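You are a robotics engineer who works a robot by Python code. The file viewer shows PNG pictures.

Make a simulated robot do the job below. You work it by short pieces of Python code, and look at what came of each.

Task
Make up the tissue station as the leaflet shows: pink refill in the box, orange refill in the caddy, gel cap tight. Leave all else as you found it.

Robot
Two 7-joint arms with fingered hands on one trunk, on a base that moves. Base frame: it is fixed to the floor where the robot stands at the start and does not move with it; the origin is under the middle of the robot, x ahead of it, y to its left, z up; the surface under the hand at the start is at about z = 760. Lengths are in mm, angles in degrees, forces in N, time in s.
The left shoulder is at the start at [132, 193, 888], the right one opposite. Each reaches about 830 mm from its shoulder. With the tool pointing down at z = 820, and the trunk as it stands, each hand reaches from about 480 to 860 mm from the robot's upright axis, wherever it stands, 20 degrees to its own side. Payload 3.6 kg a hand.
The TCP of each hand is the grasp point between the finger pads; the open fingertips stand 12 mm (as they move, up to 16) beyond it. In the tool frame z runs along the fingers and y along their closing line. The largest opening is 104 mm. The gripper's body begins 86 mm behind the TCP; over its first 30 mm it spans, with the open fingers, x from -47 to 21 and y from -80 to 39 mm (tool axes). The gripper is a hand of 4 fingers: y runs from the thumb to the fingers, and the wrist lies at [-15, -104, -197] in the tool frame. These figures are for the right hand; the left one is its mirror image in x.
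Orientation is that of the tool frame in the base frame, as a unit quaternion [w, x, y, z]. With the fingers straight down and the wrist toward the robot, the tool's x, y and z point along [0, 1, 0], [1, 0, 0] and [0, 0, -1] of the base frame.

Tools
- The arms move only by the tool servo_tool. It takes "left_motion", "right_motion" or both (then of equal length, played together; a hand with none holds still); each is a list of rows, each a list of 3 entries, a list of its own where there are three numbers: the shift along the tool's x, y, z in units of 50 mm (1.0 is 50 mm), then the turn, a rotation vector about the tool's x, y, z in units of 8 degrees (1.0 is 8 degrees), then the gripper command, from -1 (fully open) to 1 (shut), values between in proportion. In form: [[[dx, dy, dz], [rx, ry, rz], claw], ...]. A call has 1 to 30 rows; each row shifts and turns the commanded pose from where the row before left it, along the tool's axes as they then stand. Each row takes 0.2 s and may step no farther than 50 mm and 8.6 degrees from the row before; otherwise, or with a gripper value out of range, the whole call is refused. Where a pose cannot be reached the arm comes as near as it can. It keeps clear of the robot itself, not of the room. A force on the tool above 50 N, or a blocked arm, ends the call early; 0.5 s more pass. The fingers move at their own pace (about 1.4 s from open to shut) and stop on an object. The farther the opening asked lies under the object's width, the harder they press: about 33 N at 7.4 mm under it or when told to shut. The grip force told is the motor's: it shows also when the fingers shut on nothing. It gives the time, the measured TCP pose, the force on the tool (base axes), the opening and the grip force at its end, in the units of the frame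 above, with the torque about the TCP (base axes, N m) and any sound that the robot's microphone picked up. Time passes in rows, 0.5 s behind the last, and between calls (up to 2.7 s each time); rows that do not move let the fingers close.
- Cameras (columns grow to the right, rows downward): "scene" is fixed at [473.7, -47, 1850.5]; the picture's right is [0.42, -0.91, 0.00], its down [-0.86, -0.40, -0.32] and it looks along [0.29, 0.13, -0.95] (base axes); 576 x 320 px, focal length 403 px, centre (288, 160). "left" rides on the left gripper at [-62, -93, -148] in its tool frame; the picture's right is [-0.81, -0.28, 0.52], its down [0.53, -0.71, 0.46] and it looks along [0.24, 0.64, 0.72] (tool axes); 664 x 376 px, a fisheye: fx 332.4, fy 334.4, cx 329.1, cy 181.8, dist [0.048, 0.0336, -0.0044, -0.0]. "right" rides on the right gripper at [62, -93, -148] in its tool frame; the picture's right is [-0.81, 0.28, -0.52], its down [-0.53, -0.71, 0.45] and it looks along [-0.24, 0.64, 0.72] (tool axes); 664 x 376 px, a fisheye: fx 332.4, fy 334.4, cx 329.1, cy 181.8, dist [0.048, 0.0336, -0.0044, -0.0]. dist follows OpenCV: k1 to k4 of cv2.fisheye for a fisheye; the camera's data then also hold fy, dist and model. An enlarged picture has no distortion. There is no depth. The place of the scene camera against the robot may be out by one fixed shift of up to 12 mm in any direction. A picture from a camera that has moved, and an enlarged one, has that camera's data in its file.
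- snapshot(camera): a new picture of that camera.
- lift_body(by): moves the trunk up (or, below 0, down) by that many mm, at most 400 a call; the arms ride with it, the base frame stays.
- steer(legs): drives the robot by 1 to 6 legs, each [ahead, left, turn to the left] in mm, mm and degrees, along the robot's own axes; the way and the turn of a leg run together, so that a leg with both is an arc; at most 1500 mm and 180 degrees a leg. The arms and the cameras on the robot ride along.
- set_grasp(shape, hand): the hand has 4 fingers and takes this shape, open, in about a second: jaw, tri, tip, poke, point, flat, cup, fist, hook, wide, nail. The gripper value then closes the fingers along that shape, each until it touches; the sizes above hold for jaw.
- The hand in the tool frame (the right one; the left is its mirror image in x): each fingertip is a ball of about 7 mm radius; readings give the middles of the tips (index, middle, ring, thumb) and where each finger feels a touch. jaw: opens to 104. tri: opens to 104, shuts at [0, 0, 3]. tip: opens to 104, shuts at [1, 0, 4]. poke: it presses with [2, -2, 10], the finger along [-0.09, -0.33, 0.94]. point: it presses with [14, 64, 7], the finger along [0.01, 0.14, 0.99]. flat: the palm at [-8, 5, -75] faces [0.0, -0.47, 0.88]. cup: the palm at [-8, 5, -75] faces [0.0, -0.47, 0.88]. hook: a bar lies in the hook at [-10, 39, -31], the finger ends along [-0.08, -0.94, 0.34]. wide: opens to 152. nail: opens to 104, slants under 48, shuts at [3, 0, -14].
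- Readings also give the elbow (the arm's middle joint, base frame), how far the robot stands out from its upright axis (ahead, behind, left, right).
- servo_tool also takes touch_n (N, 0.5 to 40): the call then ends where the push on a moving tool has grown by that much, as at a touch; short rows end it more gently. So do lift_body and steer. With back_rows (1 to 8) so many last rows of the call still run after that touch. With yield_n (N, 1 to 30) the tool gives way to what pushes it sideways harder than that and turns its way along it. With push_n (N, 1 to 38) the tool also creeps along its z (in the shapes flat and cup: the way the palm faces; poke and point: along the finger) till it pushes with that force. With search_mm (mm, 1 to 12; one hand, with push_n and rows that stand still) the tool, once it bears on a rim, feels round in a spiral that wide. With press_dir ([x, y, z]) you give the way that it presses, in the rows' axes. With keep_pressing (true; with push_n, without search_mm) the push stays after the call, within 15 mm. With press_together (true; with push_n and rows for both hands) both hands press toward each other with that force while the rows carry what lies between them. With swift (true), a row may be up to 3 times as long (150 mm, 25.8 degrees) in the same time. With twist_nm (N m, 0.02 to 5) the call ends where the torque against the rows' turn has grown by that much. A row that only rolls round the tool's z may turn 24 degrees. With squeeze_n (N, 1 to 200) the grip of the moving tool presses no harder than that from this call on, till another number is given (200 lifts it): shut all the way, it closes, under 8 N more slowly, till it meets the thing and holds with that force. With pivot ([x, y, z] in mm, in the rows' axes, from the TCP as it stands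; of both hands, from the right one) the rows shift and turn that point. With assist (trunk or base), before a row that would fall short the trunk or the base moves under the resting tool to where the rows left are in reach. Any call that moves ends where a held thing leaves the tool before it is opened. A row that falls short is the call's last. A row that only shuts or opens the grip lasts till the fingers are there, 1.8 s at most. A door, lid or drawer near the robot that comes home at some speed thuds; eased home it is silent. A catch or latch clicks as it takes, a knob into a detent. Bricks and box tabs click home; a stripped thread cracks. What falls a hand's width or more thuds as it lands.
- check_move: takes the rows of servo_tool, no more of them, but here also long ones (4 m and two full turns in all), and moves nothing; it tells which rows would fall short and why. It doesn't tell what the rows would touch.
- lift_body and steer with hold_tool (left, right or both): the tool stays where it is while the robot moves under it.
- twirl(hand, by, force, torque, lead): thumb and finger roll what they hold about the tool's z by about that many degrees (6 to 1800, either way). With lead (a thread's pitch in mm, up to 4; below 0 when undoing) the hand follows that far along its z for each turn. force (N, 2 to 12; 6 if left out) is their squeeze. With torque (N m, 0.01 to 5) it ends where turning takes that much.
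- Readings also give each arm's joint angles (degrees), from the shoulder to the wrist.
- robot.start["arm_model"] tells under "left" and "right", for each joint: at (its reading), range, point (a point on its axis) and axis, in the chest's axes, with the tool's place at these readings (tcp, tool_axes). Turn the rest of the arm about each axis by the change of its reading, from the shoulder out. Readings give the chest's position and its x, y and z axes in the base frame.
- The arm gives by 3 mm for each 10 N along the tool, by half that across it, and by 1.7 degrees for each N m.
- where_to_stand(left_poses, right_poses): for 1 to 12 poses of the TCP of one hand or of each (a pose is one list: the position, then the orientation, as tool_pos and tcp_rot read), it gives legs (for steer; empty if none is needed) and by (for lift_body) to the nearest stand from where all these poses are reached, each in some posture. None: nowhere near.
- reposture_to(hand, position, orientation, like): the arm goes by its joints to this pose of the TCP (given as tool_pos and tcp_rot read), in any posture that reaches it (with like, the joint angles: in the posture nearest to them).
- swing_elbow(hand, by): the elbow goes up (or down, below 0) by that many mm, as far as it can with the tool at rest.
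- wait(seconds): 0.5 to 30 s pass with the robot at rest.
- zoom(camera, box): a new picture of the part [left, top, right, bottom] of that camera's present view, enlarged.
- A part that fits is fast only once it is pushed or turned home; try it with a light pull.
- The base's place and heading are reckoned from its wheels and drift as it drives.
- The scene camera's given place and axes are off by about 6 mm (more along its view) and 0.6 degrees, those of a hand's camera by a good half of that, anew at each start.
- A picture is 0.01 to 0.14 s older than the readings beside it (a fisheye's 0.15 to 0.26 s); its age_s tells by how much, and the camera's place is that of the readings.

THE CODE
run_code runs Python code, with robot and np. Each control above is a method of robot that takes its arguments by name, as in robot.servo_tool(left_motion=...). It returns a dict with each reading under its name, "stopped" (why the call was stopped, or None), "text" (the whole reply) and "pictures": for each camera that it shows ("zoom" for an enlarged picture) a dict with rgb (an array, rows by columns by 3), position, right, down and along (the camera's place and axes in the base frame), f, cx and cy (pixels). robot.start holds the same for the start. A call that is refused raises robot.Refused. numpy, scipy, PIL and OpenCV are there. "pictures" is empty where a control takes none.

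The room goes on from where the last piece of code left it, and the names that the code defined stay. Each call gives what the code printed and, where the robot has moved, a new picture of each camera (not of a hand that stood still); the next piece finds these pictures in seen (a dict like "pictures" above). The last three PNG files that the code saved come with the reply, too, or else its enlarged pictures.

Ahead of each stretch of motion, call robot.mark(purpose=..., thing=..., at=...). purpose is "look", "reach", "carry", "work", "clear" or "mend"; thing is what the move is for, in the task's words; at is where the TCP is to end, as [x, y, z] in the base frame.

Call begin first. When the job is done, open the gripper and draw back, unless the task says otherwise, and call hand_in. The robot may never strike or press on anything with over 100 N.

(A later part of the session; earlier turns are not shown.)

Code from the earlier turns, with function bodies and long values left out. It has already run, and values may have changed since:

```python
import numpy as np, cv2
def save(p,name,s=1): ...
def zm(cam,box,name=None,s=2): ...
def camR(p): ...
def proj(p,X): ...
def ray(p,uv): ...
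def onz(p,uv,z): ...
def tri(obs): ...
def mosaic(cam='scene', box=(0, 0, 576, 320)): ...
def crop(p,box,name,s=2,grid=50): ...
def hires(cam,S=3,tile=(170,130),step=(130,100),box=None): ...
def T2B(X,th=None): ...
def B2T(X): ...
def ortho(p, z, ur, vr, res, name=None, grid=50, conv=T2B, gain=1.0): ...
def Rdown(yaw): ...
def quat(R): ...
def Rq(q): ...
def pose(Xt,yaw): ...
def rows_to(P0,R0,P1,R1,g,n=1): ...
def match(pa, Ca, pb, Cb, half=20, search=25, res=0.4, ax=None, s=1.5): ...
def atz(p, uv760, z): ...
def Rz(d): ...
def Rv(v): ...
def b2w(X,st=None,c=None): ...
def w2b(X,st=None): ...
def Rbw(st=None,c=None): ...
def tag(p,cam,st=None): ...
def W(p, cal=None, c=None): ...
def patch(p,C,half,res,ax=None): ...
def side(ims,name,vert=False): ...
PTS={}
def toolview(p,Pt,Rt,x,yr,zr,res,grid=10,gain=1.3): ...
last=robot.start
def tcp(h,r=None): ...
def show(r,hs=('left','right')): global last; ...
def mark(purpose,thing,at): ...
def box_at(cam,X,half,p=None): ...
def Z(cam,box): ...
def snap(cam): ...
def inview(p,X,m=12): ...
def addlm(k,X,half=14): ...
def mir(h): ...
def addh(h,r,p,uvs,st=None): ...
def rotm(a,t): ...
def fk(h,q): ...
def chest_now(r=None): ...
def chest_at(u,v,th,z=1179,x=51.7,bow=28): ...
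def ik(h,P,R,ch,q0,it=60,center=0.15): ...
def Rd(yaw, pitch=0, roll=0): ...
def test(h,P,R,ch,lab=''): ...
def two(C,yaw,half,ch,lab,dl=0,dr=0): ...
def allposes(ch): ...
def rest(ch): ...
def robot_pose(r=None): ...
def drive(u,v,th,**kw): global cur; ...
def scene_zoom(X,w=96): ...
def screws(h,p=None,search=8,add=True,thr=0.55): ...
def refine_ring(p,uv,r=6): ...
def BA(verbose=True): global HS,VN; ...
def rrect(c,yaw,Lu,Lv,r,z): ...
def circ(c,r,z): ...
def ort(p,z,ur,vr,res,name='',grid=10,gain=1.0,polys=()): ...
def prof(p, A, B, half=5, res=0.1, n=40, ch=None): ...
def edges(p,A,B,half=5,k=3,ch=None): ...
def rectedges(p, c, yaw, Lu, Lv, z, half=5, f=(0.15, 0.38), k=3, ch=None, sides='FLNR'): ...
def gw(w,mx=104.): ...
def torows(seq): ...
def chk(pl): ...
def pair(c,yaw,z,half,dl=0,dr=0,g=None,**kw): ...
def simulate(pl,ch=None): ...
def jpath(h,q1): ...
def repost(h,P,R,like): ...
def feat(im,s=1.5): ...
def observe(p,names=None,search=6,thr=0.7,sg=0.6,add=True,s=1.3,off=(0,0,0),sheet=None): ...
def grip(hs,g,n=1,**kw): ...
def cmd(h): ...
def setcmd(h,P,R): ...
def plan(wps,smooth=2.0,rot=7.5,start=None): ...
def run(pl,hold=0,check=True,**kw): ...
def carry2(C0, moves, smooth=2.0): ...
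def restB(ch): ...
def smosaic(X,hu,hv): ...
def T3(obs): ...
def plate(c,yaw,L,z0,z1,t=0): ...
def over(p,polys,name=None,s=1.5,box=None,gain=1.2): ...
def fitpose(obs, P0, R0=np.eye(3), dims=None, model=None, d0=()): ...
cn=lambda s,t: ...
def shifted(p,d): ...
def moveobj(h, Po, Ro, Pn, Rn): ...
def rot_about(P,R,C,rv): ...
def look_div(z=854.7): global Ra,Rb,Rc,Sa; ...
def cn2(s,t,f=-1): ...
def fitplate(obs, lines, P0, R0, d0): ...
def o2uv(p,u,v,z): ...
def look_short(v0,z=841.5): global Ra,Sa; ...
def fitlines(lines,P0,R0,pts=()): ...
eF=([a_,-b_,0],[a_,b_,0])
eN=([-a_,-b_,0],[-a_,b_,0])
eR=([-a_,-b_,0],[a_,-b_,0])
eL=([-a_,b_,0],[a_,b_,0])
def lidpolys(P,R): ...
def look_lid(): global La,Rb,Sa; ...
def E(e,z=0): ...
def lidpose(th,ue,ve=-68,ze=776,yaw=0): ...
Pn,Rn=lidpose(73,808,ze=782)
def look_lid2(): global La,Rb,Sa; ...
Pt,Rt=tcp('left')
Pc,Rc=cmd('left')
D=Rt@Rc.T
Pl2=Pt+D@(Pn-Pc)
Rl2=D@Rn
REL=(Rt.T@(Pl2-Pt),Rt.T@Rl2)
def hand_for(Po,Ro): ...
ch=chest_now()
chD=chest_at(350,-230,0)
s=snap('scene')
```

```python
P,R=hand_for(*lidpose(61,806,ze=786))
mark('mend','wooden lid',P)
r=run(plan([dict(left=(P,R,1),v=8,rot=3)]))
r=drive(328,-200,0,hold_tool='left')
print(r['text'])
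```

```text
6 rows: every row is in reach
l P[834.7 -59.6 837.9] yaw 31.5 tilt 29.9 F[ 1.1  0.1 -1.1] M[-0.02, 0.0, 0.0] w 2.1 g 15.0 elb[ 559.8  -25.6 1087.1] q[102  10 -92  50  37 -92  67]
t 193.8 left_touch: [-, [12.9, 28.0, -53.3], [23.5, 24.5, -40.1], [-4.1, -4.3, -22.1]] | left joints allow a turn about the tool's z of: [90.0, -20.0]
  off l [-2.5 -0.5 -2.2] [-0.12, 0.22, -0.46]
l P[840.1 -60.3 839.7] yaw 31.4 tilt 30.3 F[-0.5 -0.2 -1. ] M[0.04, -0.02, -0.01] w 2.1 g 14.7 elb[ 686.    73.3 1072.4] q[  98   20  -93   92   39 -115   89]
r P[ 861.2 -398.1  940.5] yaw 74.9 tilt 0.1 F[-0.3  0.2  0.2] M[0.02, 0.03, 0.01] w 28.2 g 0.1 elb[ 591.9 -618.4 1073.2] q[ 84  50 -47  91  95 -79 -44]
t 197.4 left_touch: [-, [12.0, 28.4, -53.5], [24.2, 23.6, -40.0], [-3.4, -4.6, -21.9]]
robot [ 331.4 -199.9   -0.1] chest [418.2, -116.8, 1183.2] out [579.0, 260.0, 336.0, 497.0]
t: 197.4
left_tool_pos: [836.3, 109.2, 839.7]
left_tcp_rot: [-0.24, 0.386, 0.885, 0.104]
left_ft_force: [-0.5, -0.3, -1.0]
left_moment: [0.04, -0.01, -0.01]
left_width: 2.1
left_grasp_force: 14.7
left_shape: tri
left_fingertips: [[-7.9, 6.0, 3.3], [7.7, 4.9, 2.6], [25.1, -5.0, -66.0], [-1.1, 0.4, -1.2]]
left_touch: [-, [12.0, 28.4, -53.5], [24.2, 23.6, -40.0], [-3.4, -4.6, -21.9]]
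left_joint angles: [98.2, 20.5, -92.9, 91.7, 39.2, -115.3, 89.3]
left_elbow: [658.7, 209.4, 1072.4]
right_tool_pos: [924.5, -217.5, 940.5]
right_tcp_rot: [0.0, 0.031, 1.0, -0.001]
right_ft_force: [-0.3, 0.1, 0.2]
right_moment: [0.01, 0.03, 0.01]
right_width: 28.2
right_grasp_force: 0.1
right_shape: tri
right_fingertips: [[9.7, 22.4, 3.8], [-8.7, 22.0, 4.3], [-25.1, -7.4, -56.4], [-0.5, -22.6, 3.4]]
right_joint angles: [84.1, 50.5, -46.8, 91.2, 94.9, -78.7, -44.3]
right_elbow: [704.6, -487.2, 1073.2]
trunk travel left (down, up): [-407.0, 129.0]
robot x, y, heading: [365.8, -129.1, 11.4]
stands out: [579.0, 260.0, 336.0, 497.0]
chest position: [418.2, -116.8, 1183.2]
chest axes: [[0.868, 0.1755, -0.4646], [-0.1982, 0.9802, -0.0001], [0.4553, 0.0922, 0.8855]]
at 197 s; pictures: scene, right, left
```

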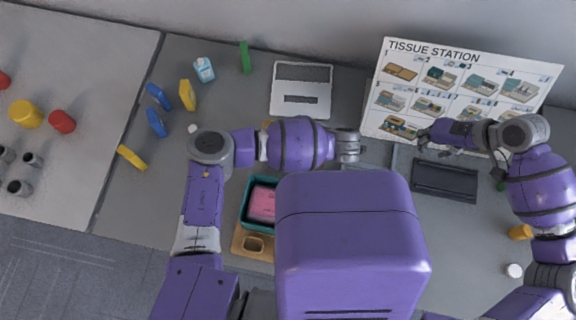

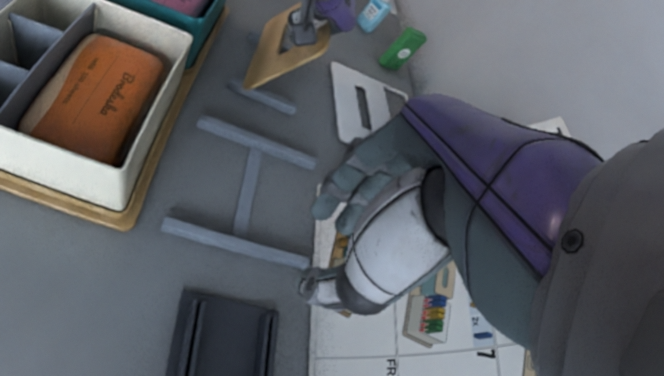

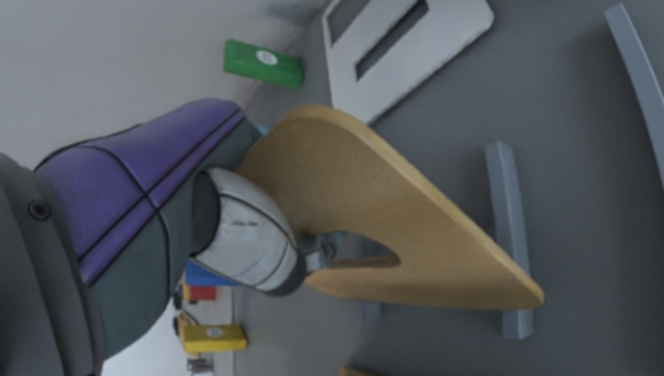

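```python
print(list(PTS))
screws('left',search=12);screws('right',search=12);BA()
show(last)
Pt,Rt=tcp('left');Pl2=Pt+Rt@REL[0];Rl2=Rt@REL[1];print(Pl2,np.array([[-65.5,y,-5] for y in(-62,62)])@Rl2.T+Pl2)
Rb=Z('right',[215,0,375,130]);La=Z('left',[230,40,570,350])
rails=[np.array([[782,v+s,776],[897,v+s,776]]) for v in(-6,-129) for s in(-7,7)]
over(La,lidpolys(Pl2,Rl2)+rails,'d.png',s=1.5);over(Rb,lidpolys(Pl2,Rl2)+rails,'f.png',s=1.5)
```

```text
['wl_w2', 'tr2', 'wd1', 'tr4', 'lf2', 'pk_B', 'H1', 'cd2', 'tr5', 'or_sh', 'pk_sh', 'cd4', 'wl_w1', 'cd3', 'wd2', 'tr3', 'or_B', 'H2', 'tr6', 'tr7', 'wd3', 'wd4', 'cd1', 'bNL', 'bNR']
screws left [-1.8 -6.9]0.53 [-1.4 -6.9]0.20 [-2.1 -8.2]0.28 [-2.6 -7.3]0.24
screws right [-1.4 -1.6]0.93 [-1.3 -1.5]0.90 [-1.4 -1.6]0.91 [-1.4 -1.6]0.89
{'scene': [-3.51, -1.76, 7.32, 0.47, -0.12, -0.37], 'left': [2.27, -1.19, 3.23, 0.11, 0.09, 0.48], 'right': [2.81, -1.5, 1.18, -0.03, -0.33, -0.06]} {2: [-2.65, -0.34, 0.43], 3: [0.92, 1.11, 0.5], 4: [-0.49, 1.73, 0.36]}
rms 0.32 worst [('tr4', 'left', 1, 1.5), ('tr3', 'left', 0, 0.8), ('wd3', 'right', 0, 0.7), ('wd2', 'right', 0, 0.7)] hand [0.3 0.8 0.8 0.8 0.8 1.  0.9 0.9 1.  0.4 0.5 0.2 0.  0.1 0.1 0. ] view noise [0.2, 0.11, 0.02, 0.26, 0.09, 0.08, 0.14, 0.07]
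l P[839.4 -62.2 839.7] yaw 31.2 tilt 30.3 F[-0.6 -0.2 -1. ] M[0.04, -0.02, -0.01] w 2.1 g 14.7 elb[ 685.7   71.8 1072.4] q[  98   20  -93   92   39 -115   89]
r P[ 859.8 -399.9  940.5] yaw 74.8 tilt 0.1 F[-0.3  0.2  0.2] M[0.02, 0.03, 0.01] w 28.2 g 0.1 elb[ 590.  -619.7 1073.2] q[ 84  50 -47  91  95 -79 -44]
t 197.4 left_touch: [-, [12.0, 28.4, -53.5], [24.2, 23.6, -40.0], [-3.4, -4.6, -21.9]]
[835.5 -71.1 845.3] [[ 806.8 -132.5  785.7]
 [ 808.3   -8.5  786.1]]
at 197 s; pictures: d.png, f.png
```

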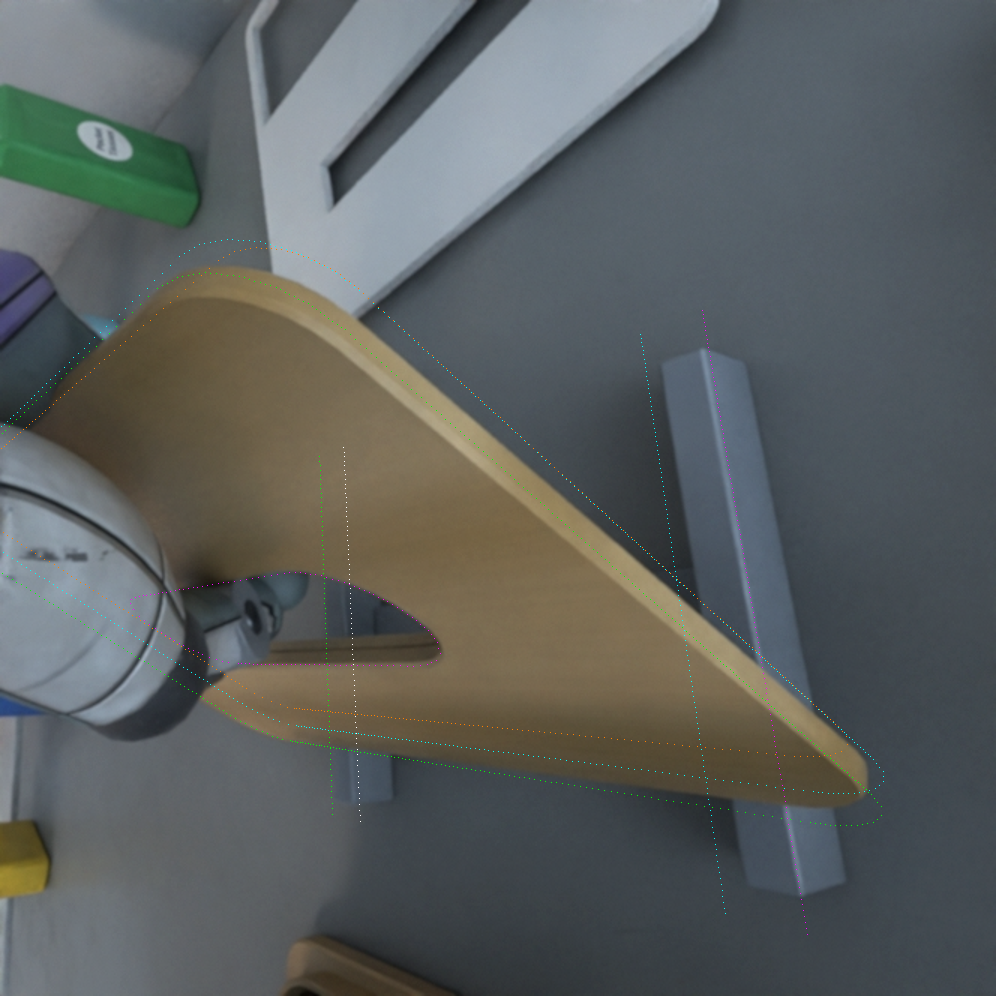

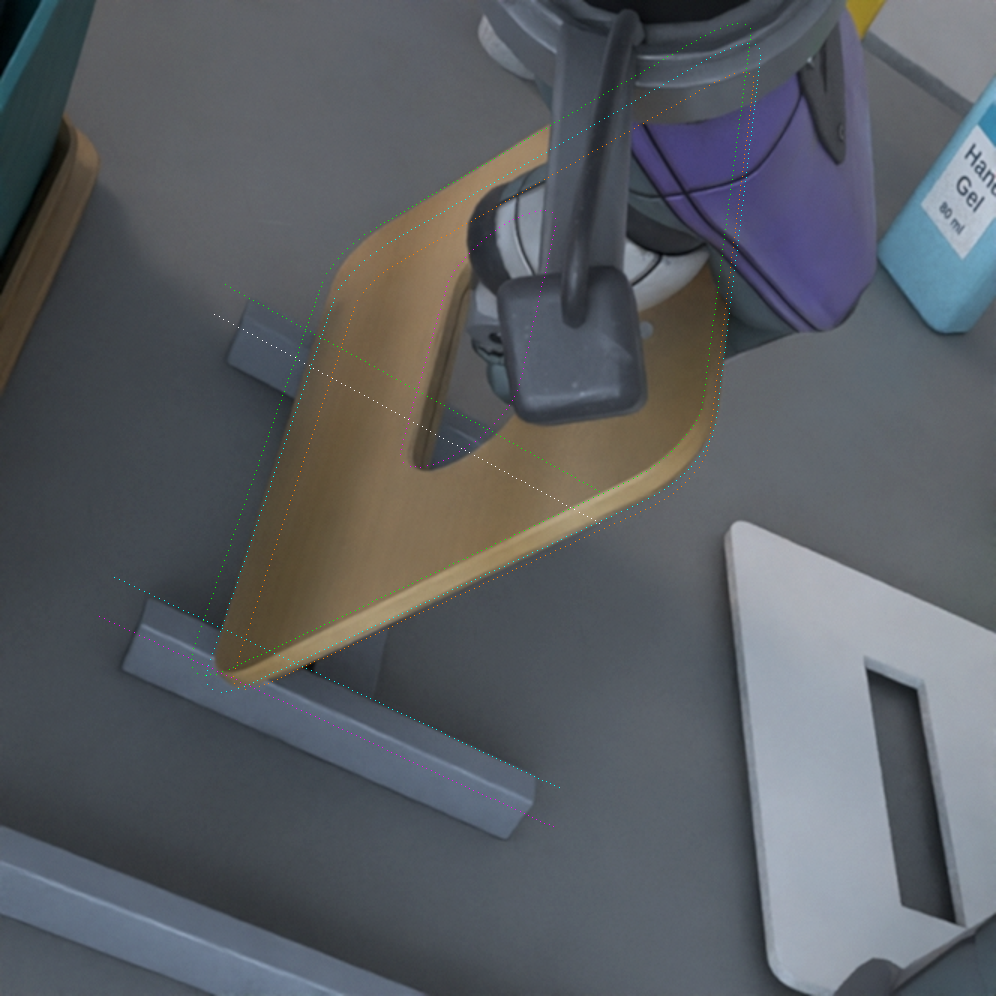

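```python
k=1/1.5
print('far',T3([(La,(705*k,350*k)),(Rb,(533*k,803*k))]),'near',T3([(La,(802*k,894*k)),(Rb,(138*k,633*k))]))
print('far bottom',T3([(La,(745*k,362*k)),(Rb,(508*k,839*k))]),'near bottom',T3([(La,(845*k,882*k)),(Rb,(122*k,667*k))]))
lines=[(La,(x*k,y*k),*eR) for x,y in [(420,406),(600,558),(800,731)]]+[(La,(x*k,y*k),*eN) for x,y in [(350,747),(550,773),(750,799)]]
lines+=[(Rb,(x*k,y*k),*eN) for x,y in [(315,345),(275,470),(232,605)]]+[(Rb,(x*k,y*k),*eR) for x,y in [(300,642),(450,571),(600,496)]]+[(Rb,(x*k,y*k),*eL) for x,y in [(400,210),(520,141)]]+[(Rb,(x*k,y*k),*eF) for x,y in [(716,330),(712,370)]]
Pl2,Rl2=fitlines(lines,Pl2,Rl2);print(np.array([[-65.5,y,-5] for y in(-62,62)])@Rl2.T+Pl2)
over(La,lidpolys(Pl2,Rl2),'d.png',s=1.5);over(Rb,lidpolys(Pl2,Rl2),'f.png',s=1.5)
```

```text
far (array([ 887.6, -137.9,  781.6]), array([1.3, 1.3])) near (array([ 790.1, -139. ,  779.9]), array([1., 1.]))
far bottom (array([ 887.8, -138. ,  767.1]), array([1.3, 1.3])) near bottom (array([ 790.2, -140.4,  769.1]), array([0.4, 0.4]))
pos [837.2 -70.3 848.2] zyx [-3.36, -61.69, 2.94] res [-0.7 -0.4 -0.3 -1.7 -1.  -0.6  0.3  1.1  1.9  0.5  0.8  0.4 -0.2  0.6 -0.4 -0.1]
[[ 809.8 -130.4  786.6]
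 [ 811.4   -6.5  789.6]]
at 197 s; pictures: d.png, f.png
```

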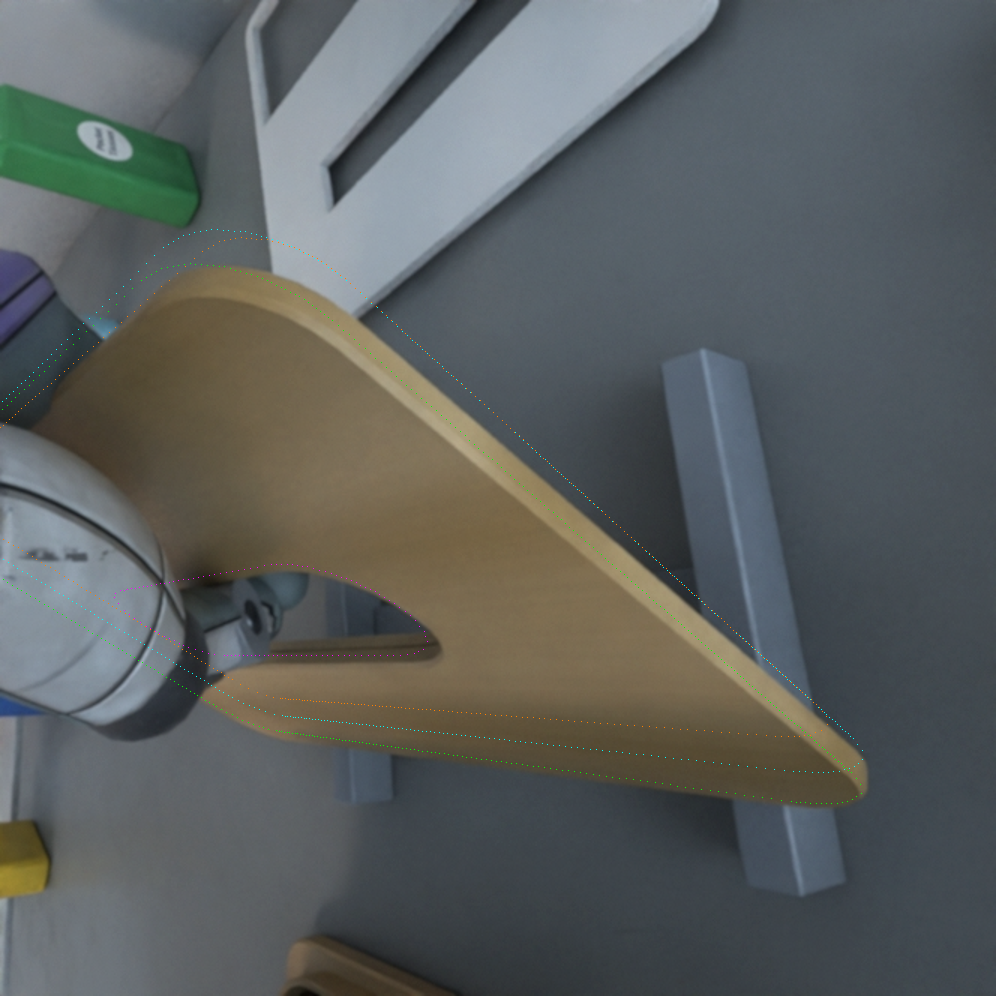

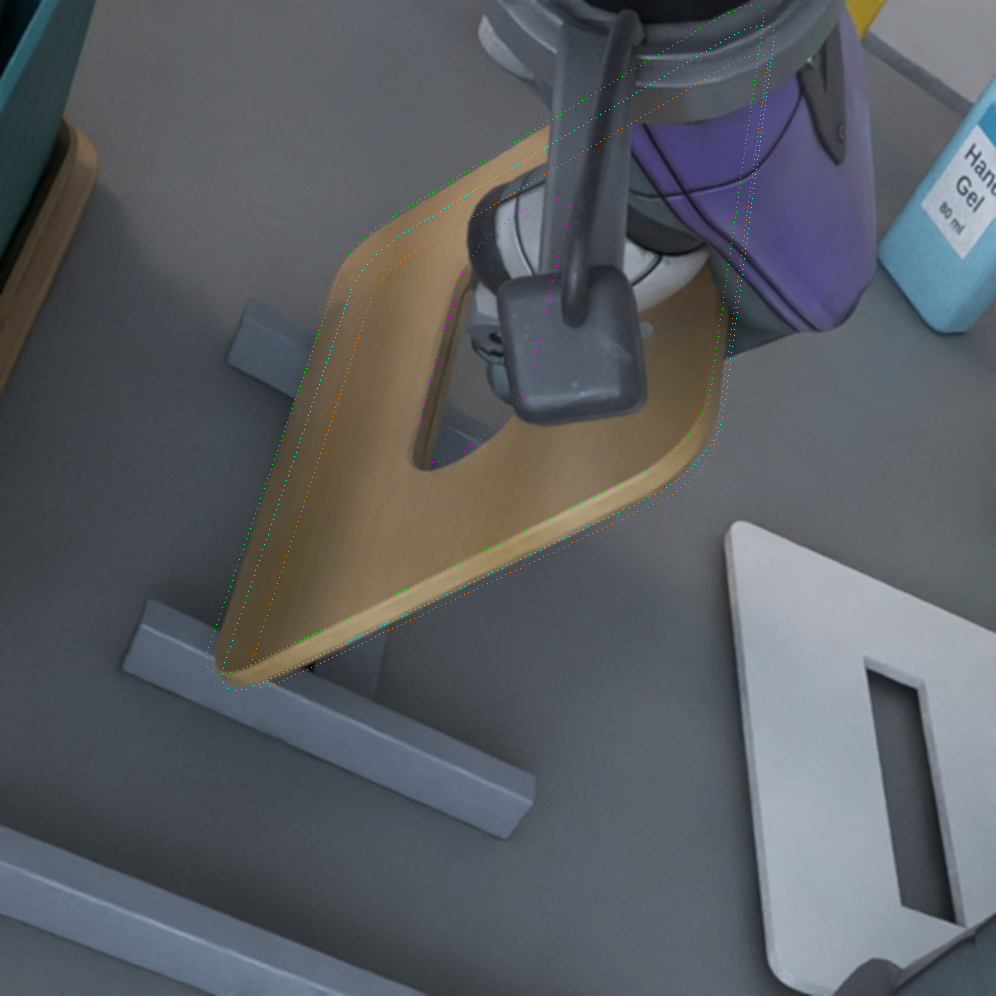

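```python
Pt,Rt=tcp('left');REL=(Rt.T@(Pl2-[1,0,2]-Pt),Rt.T@Rl2)
w=[]
for th,ze in ((56,779),(49,776),(42,775.5)):
    P,R=hand_for(*lidpose(th,805 if th>45 else 807,ze=ze));w.append(dict(left=(P,R,1),v=6,rot=2.5));print(P)
pl=plan(w);simulate(pl)
Rend=Rv([-22,0,0])@R
test('left',[925,-66,797],Rend,chest_now());print(np.round(Rend,2).tolist())
mark('mend','wooden lid',P)
r=run(pl,hold=3,touch_n=6)
Pt,Rt=tcp('left');Pl2=Pt+Rt@REL[0];Rl2=Rt@REL[1];print(Pl2,np.array([[-61.5,y,-9] for y in(-62,62)])@Rl2.T+Pl2)
Rb=Z('right',[215,0,375,130]);La=Z('left',[230,40,570,350])
over(La,lidpolys(Pl2,Rl2),'d.png',s=1.5);over(Rb,lidpolys(Pl2,Rl2),'f.png',s=1.5)
```

```text
[839.9 -60.  829.2]
[845.7 -60.  821.5]
[847.3 -60.  816. ]
left least margin 1 lowest elbow 1080 end [ 107.   12. -107.   69.   65. -102.   76.]
            l err   0.0 margin  26 (j6) q[ 97  11 -79  46  54 -89  51] elb[ 697.   24. 1070.]
[[-0.27, 0.79, -0.55], [0.92, 0.38, 0.1], [0.29, -0.48, -0.83]]
10 rows: every row is in reach
l P[847.4 -59.  816.4] yaw 33.6 tilt 43.0 F[ 0.6 -0.1  0.2] M[0.02, 0.11, -0.01] w 2.0 g 14.6 elb[ 700.2   37.7 1091.9] q[ 103   13 -100   69   58 -106   74]
t 200.2 left_mean force: [0.4, 0.25, 0.84] | left_touch: [-, [12.0, 28.4, -52.5], [23.1, 23.6, -35.2], [-4.0, -4.3, -22.9]] | right_mean force: [-0.12, 0.07, -0.12] | left joints allow a turn about the tool's z of: [110.0, -40.0]
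  off l [0.1 1.  0.4] [-0.11, 0.05, -0.16]
[846.7 -67.  823.7] [[ 806.8 -128.9  776. ]
 [ 807.2   -4.9  775.8]]
at 200 s; pictures: scene, left, d.png, f.png
```

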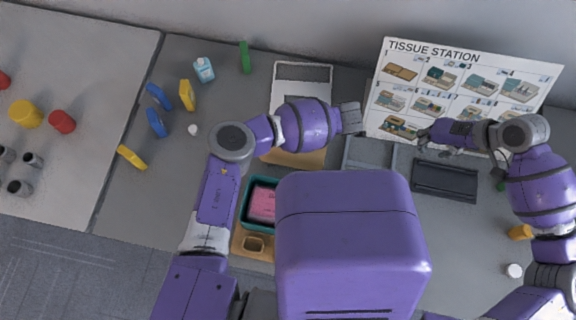

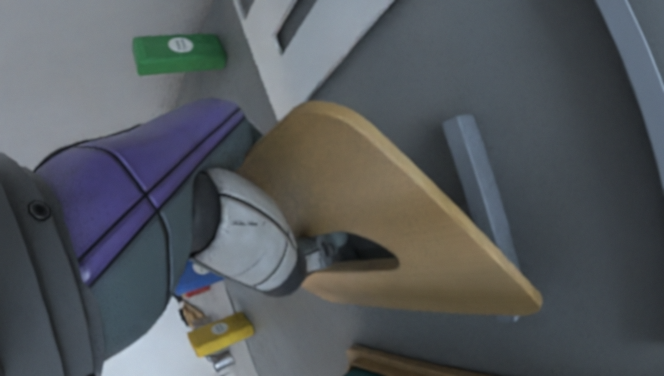

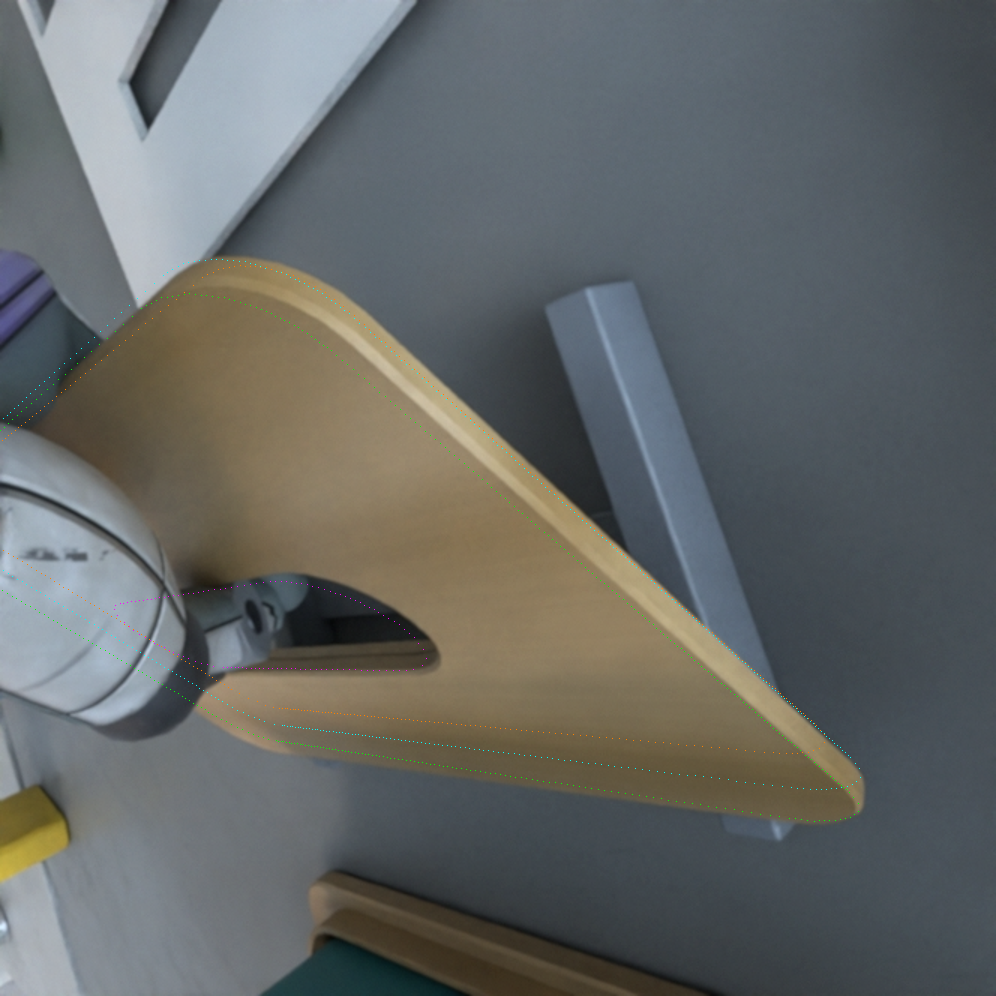

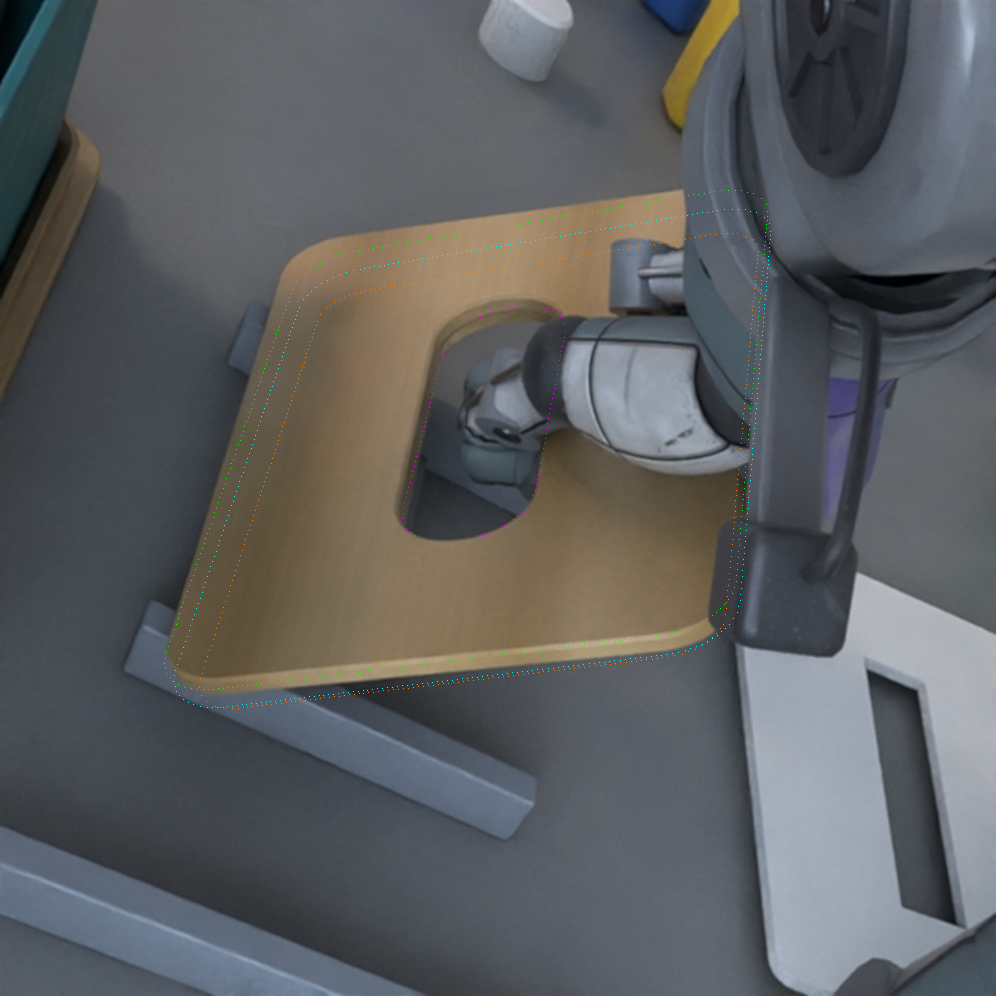

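```python
P,R=cmd('left')
mark('mend','wooden lid',[886,-59,811])
pl=plan([dict(left=(P,R,gw(50)),n=4),dict(left=([868,-60,818],R,gw(56)),v=5),dict(left=([886,-60,812],R,gw(58)),v=4)])
r=run(pl,hold=3);print(r['left_fingertips'])
Rb=Z('right',[215,0,375,130]);La=Z('left',[230,40,570,350])
crop(Rb,(0,0,664,664),'a.png',1.5,50);crop(La,(0,0,664,664),'b.png',1.5,50)
```

```text
15 rows: every row is in reach
l P[887.2 -58.4 812.9] yaw 33.7 tilt 42.9 F[ 0.  -0.3 -0.1] M[0.02, 0.01, -0.03] w 56.9 g 0.0 elb[ 702.4    1.5 1088.7] q[ 103    7 -100   53   57 -101   65]
t 204.9 left_mean force: [-0.12, 0.41, -0.09] | right_mean force: [-0.1, -0.03, 0.03] | left joints allow a turn about the tool's z of: [90.0, -20.0]
  off l [1.2 1.6 0.9] [0.01, -0.06, -0.06]
[[-7.9, 35.9, 3.2], [9.2, 35.8, 3.8], [25.0, -7.1, -55.1], [0.0, -36.6, 3.0]]
at 205 s; pictures: scene, left, a.png, b.png
```

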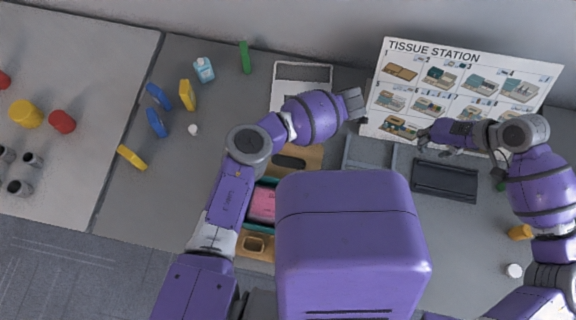

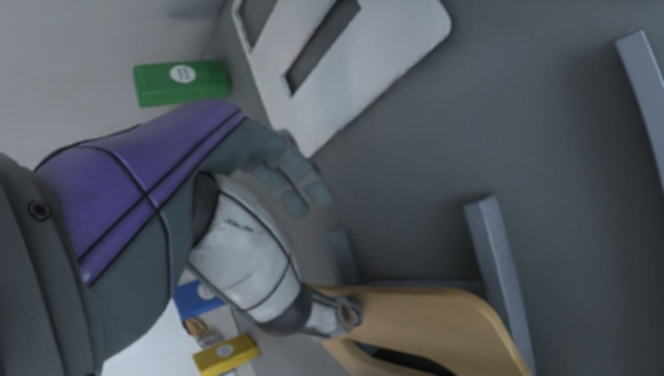

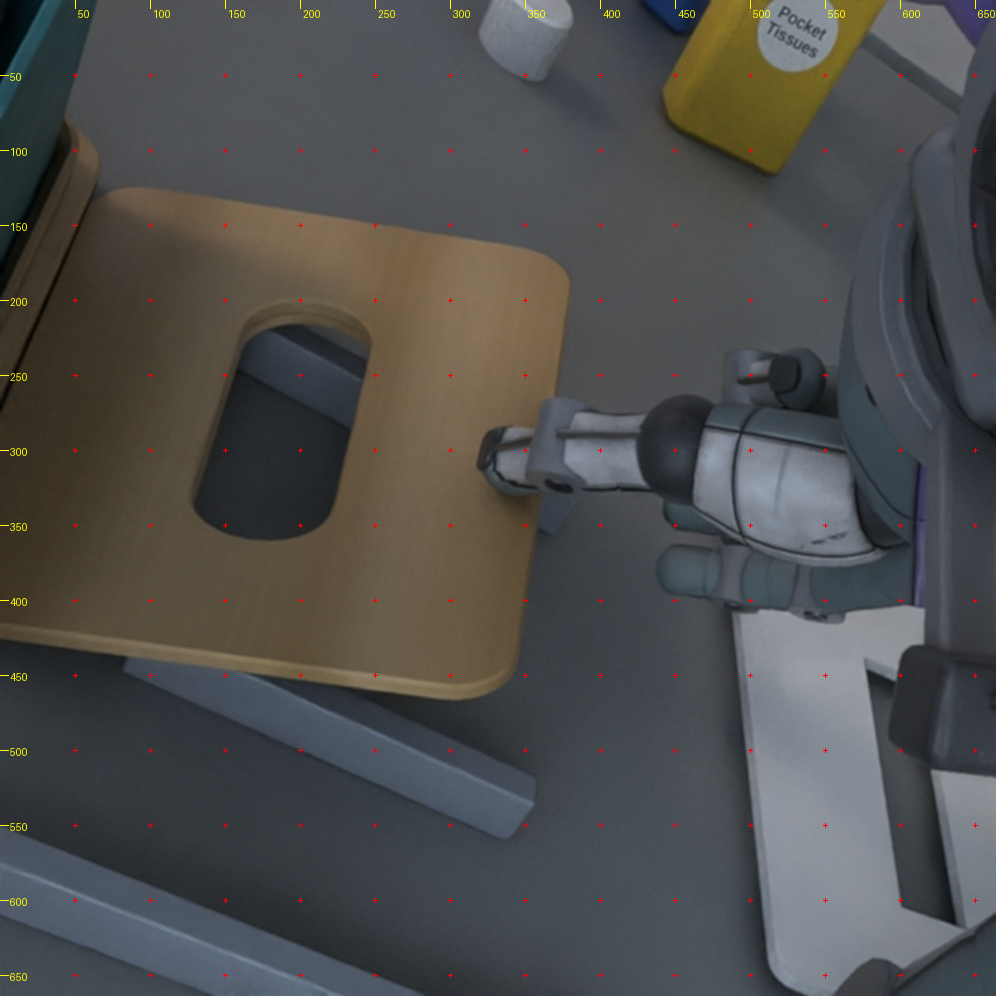

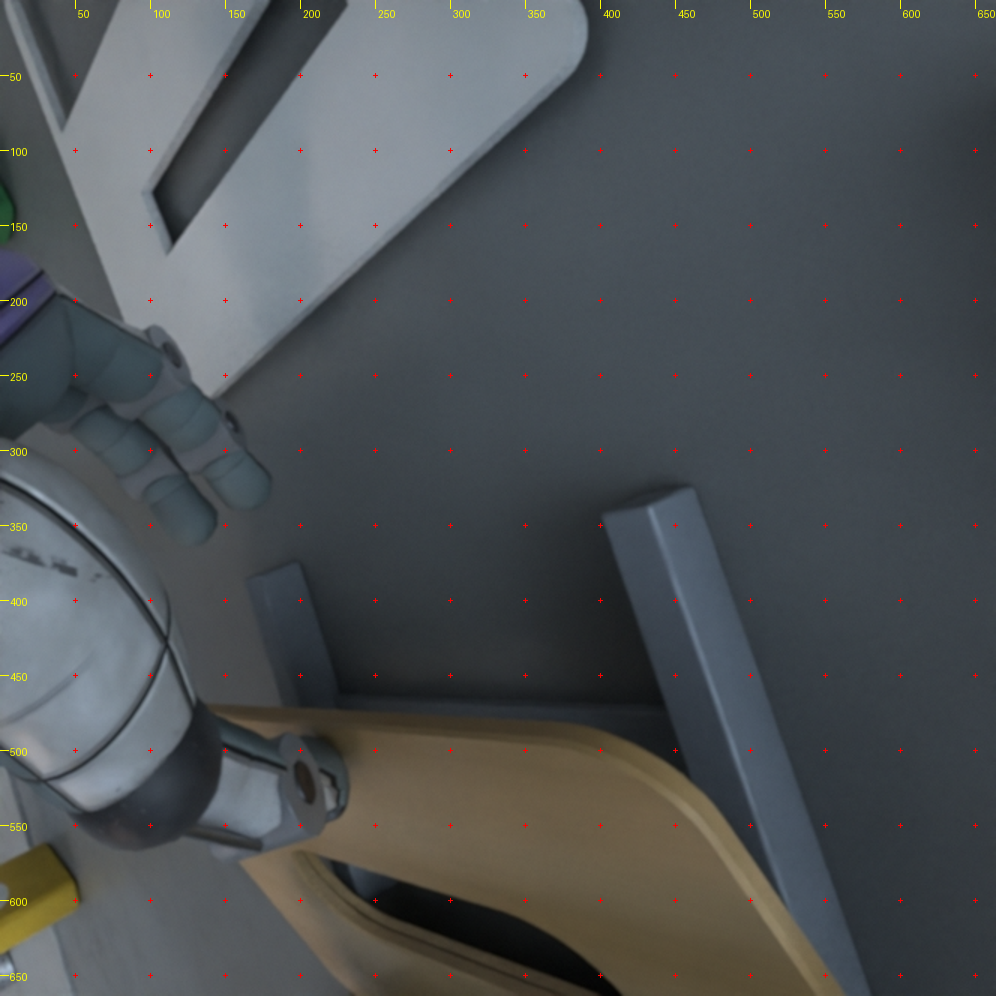

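```python
Rc_=Z('right',[170,0,320,120]);Sa=smosaic(np.array([800,-68,790.]),80,110)
crop(Rc_,(0,0,664,664),'a.png',1.5,50);crop(Sa,(0,0,Sa['rgb'].shape[1],Sa['rgb'].shape[0]),'b.png',2,20)
k=1/1.5
lines=[(Rb,(x*k,y*k),*eL) for x,y in [(200,194),(350,219),(500,244)]]+[(Rb,(x*k,y*k),*eF) for x,y in [(564,320),(555,385),(535,530),(521,630)]]+[(Rb,(x*k,y*k),*eR) for x,y in [(30,626),(200,652),(400,680)]]+[(Rb,(x*k,y*k),*eN) for x,y in [(70,255),(30,343)]]
lines+=[(La,(x*k,y*k),*eF) for x,y in [(300,718),(450,731)]]+[(La,(x*k,y*k),*eR) for x,y in [(750,895),(800,975)]]
Pl2,Rl2=fitlines(lines,np.array([805,-68,790.]),Rv([0,-19,0]));print(np.array([[x,y,0] for x in(-65.5,65.5) for y in(-90,90)])@Rl2.T+Pl2)
over(Rc_,lidpolys(Pl2,Rl2),'f.png',s=1.5)
```

```text
pos [805.4 -56.8 790.2] zyx [0.93, -22.93, 0.22] res [-0.3 -0.1  0.1 -1.  -0.6  0.1  0.5 -0.7 -0.3 -0.3  0.8  0.4  0.  -0.3  1.1  0.5]
[[ 746.7 -147.8  764.4]
 [ 743.5   32.2  765. ]
 [ 867.3 -145.8  815.4]
 [ 864.1   34.1  816.1]]
at 205 s; pictures: a.png, b.png, f.png
```

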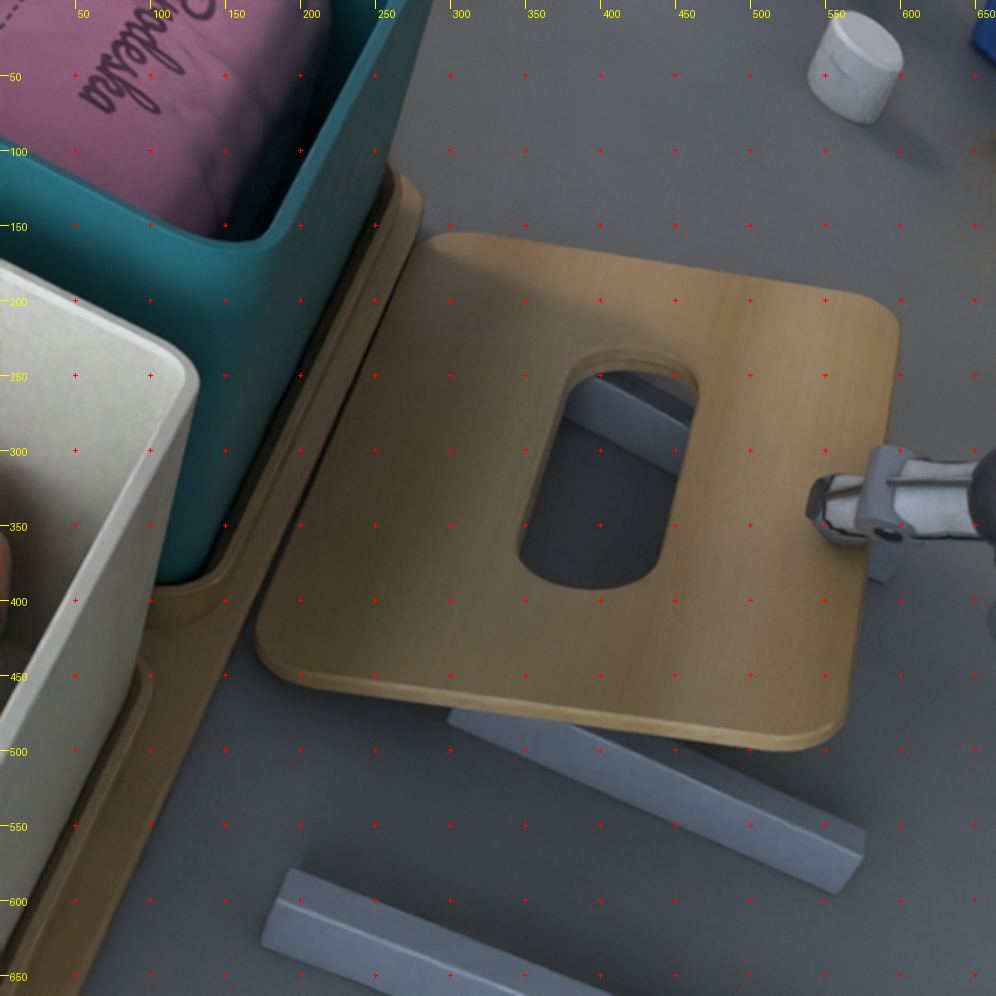

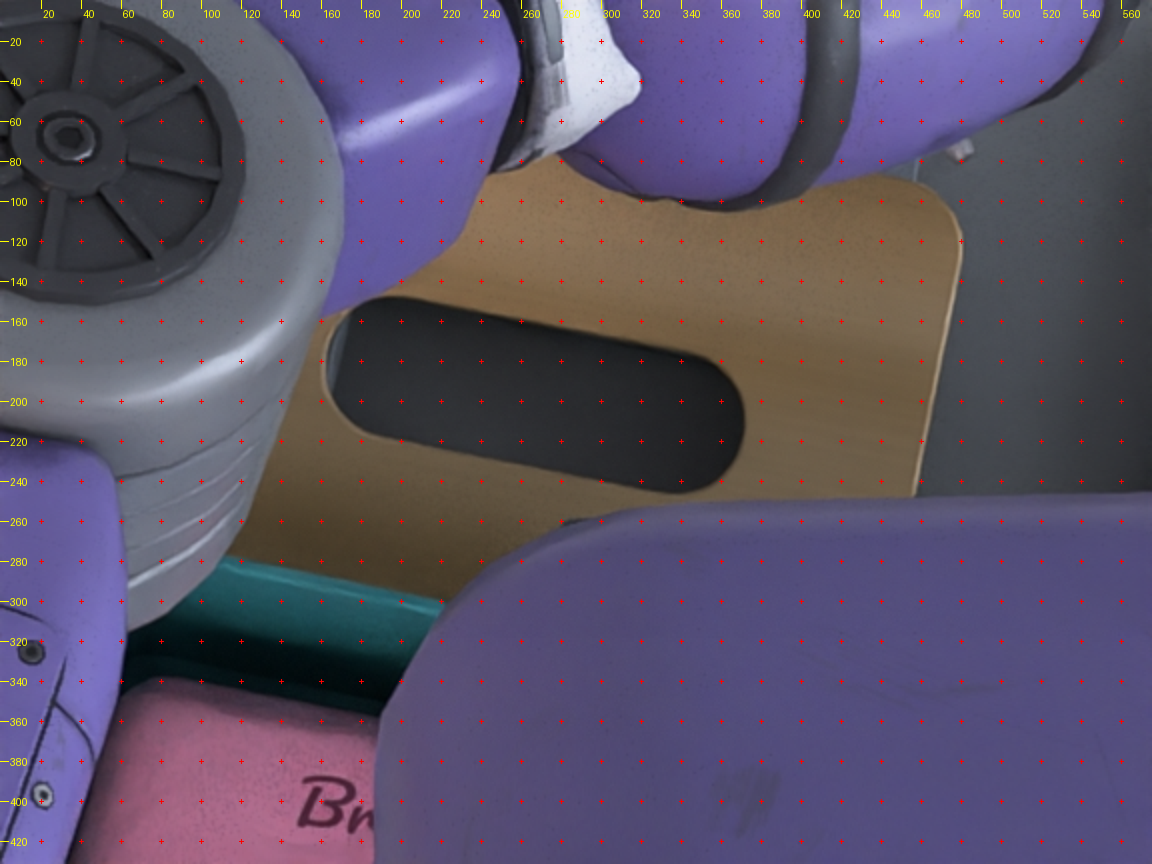

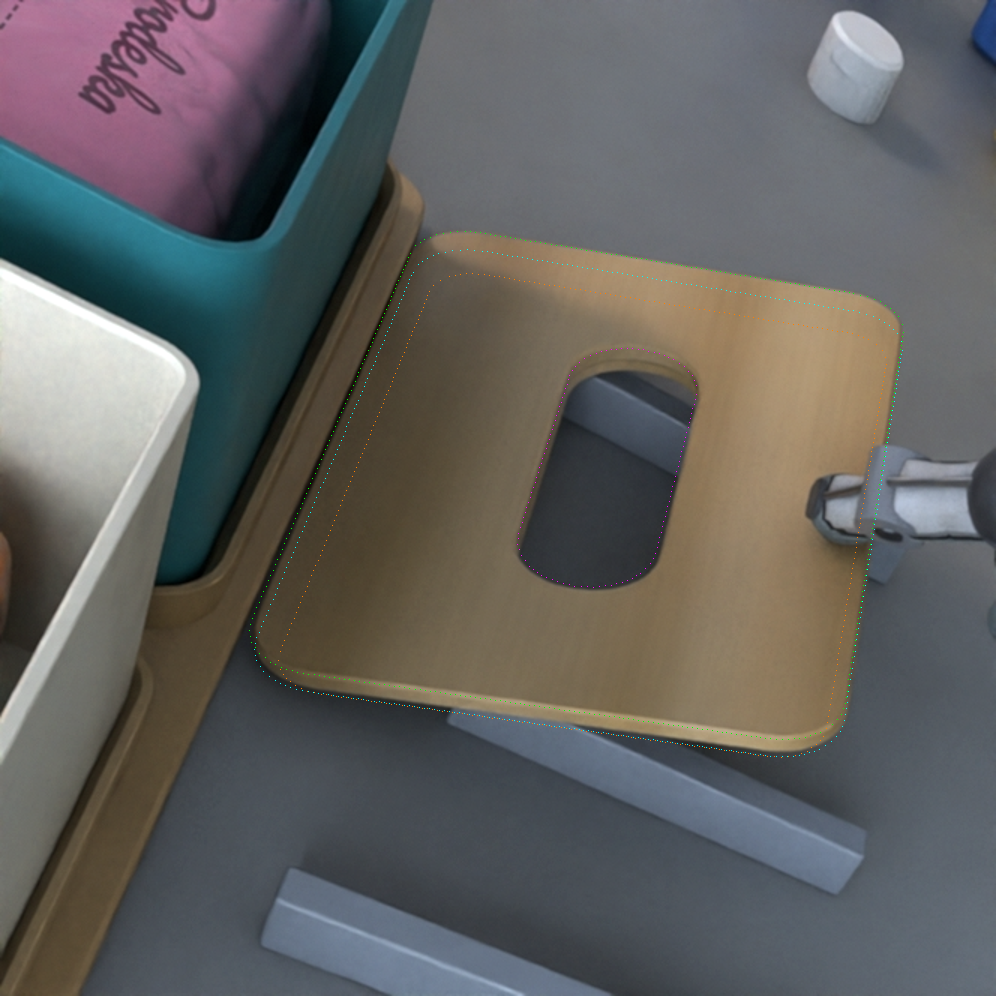

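```python
lines2=lines+[(Sa,(x/2,y/2),*eR) for x,y in [(955,290),(935,390),(918,480)]]
sN=([-16,-30,0],[-16,30,0]);sF=([16,-30,0],[16,30,0])
lines2+=[(Sa,(x/2,y/2),*sN) for x,y in [(420,443),(520,464),(620,484)]]
lines2+=[(Rc_,(x*k,y*k),*sF) for x,y in [(692,420),(677,480),(664,535)]]+[(Rc_,(x*k,y*k),*eN) for x,y in [(390,312),(340,425),(280,562)]]
Pl2,Rl2=fitlines(lines2,Pl2,Rl2);print(np.array([[x,y,0] for x in(-65.5,65.5) for y in(-90,90)])@Rl2.T+Pl2)
over(Sa,lidpolys(Pl2,Rl2),'e.png',s=2)
def lidgrip(Po,Ro,zl=-1.0,half=69.3,g=None,**kw):
    return dict(left=(Po+Ro@[0,half,zl],Ro@Rd(-90),g),right=(Po+Ro@[0,-half,zl],Ro@Rd(90),g),**kw)
ch=chest_now()
for nm,p in (('pick',lidgrip(Pl2,Rl2)),('place',lidgrip(np.array([668.9,-65.5,864]),Rz(1.15)))):
    for h in p: test(h,p[h][0],p[h][1],ch,nm)
```

```text
pos [805.6 -58.8 791.4] zyx [0.94, -23.15, 0.09] res [-0.7 -0.4 -0.1 -1.4 -1.1 -0.4  0.  -1.3 -0.7 -0.6  0.6  0.2  0.6  0.3  0.7  0.1  0.3  0.4  0.8 -1.3 -1.3 -1.2  0.4  0.5  0.7  1.   0.8  0.7]
[[ 746.9 -149.8  765.5]
 [ 743.8   30.2  765.7]
 [ 867.3 -147.8  817. ]
 [ 864.3   32.2  817.2]]
  pick      l err   0.0 margin  38 (j4) q[ 37  45 -16 106  74 -66 -78] elb[466. 207. 954.]
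  pick      r err   0.0 margin  37 (j2) q[ 55  14 -47 101  39 -67 -48] elb[ 559. -445.  909.]
  place     l err   0.0 margin  17 (j4) q[ 32  64 -14 127  92 -74 -52] elb[ 442.  271. 1033.]
  place     r err   0.0 margin  22 (j4) q[ 71  25 -63 122  62 -76 -12] elb[ 611. -503.  969.]
at 205 s; pictures: e.png
```

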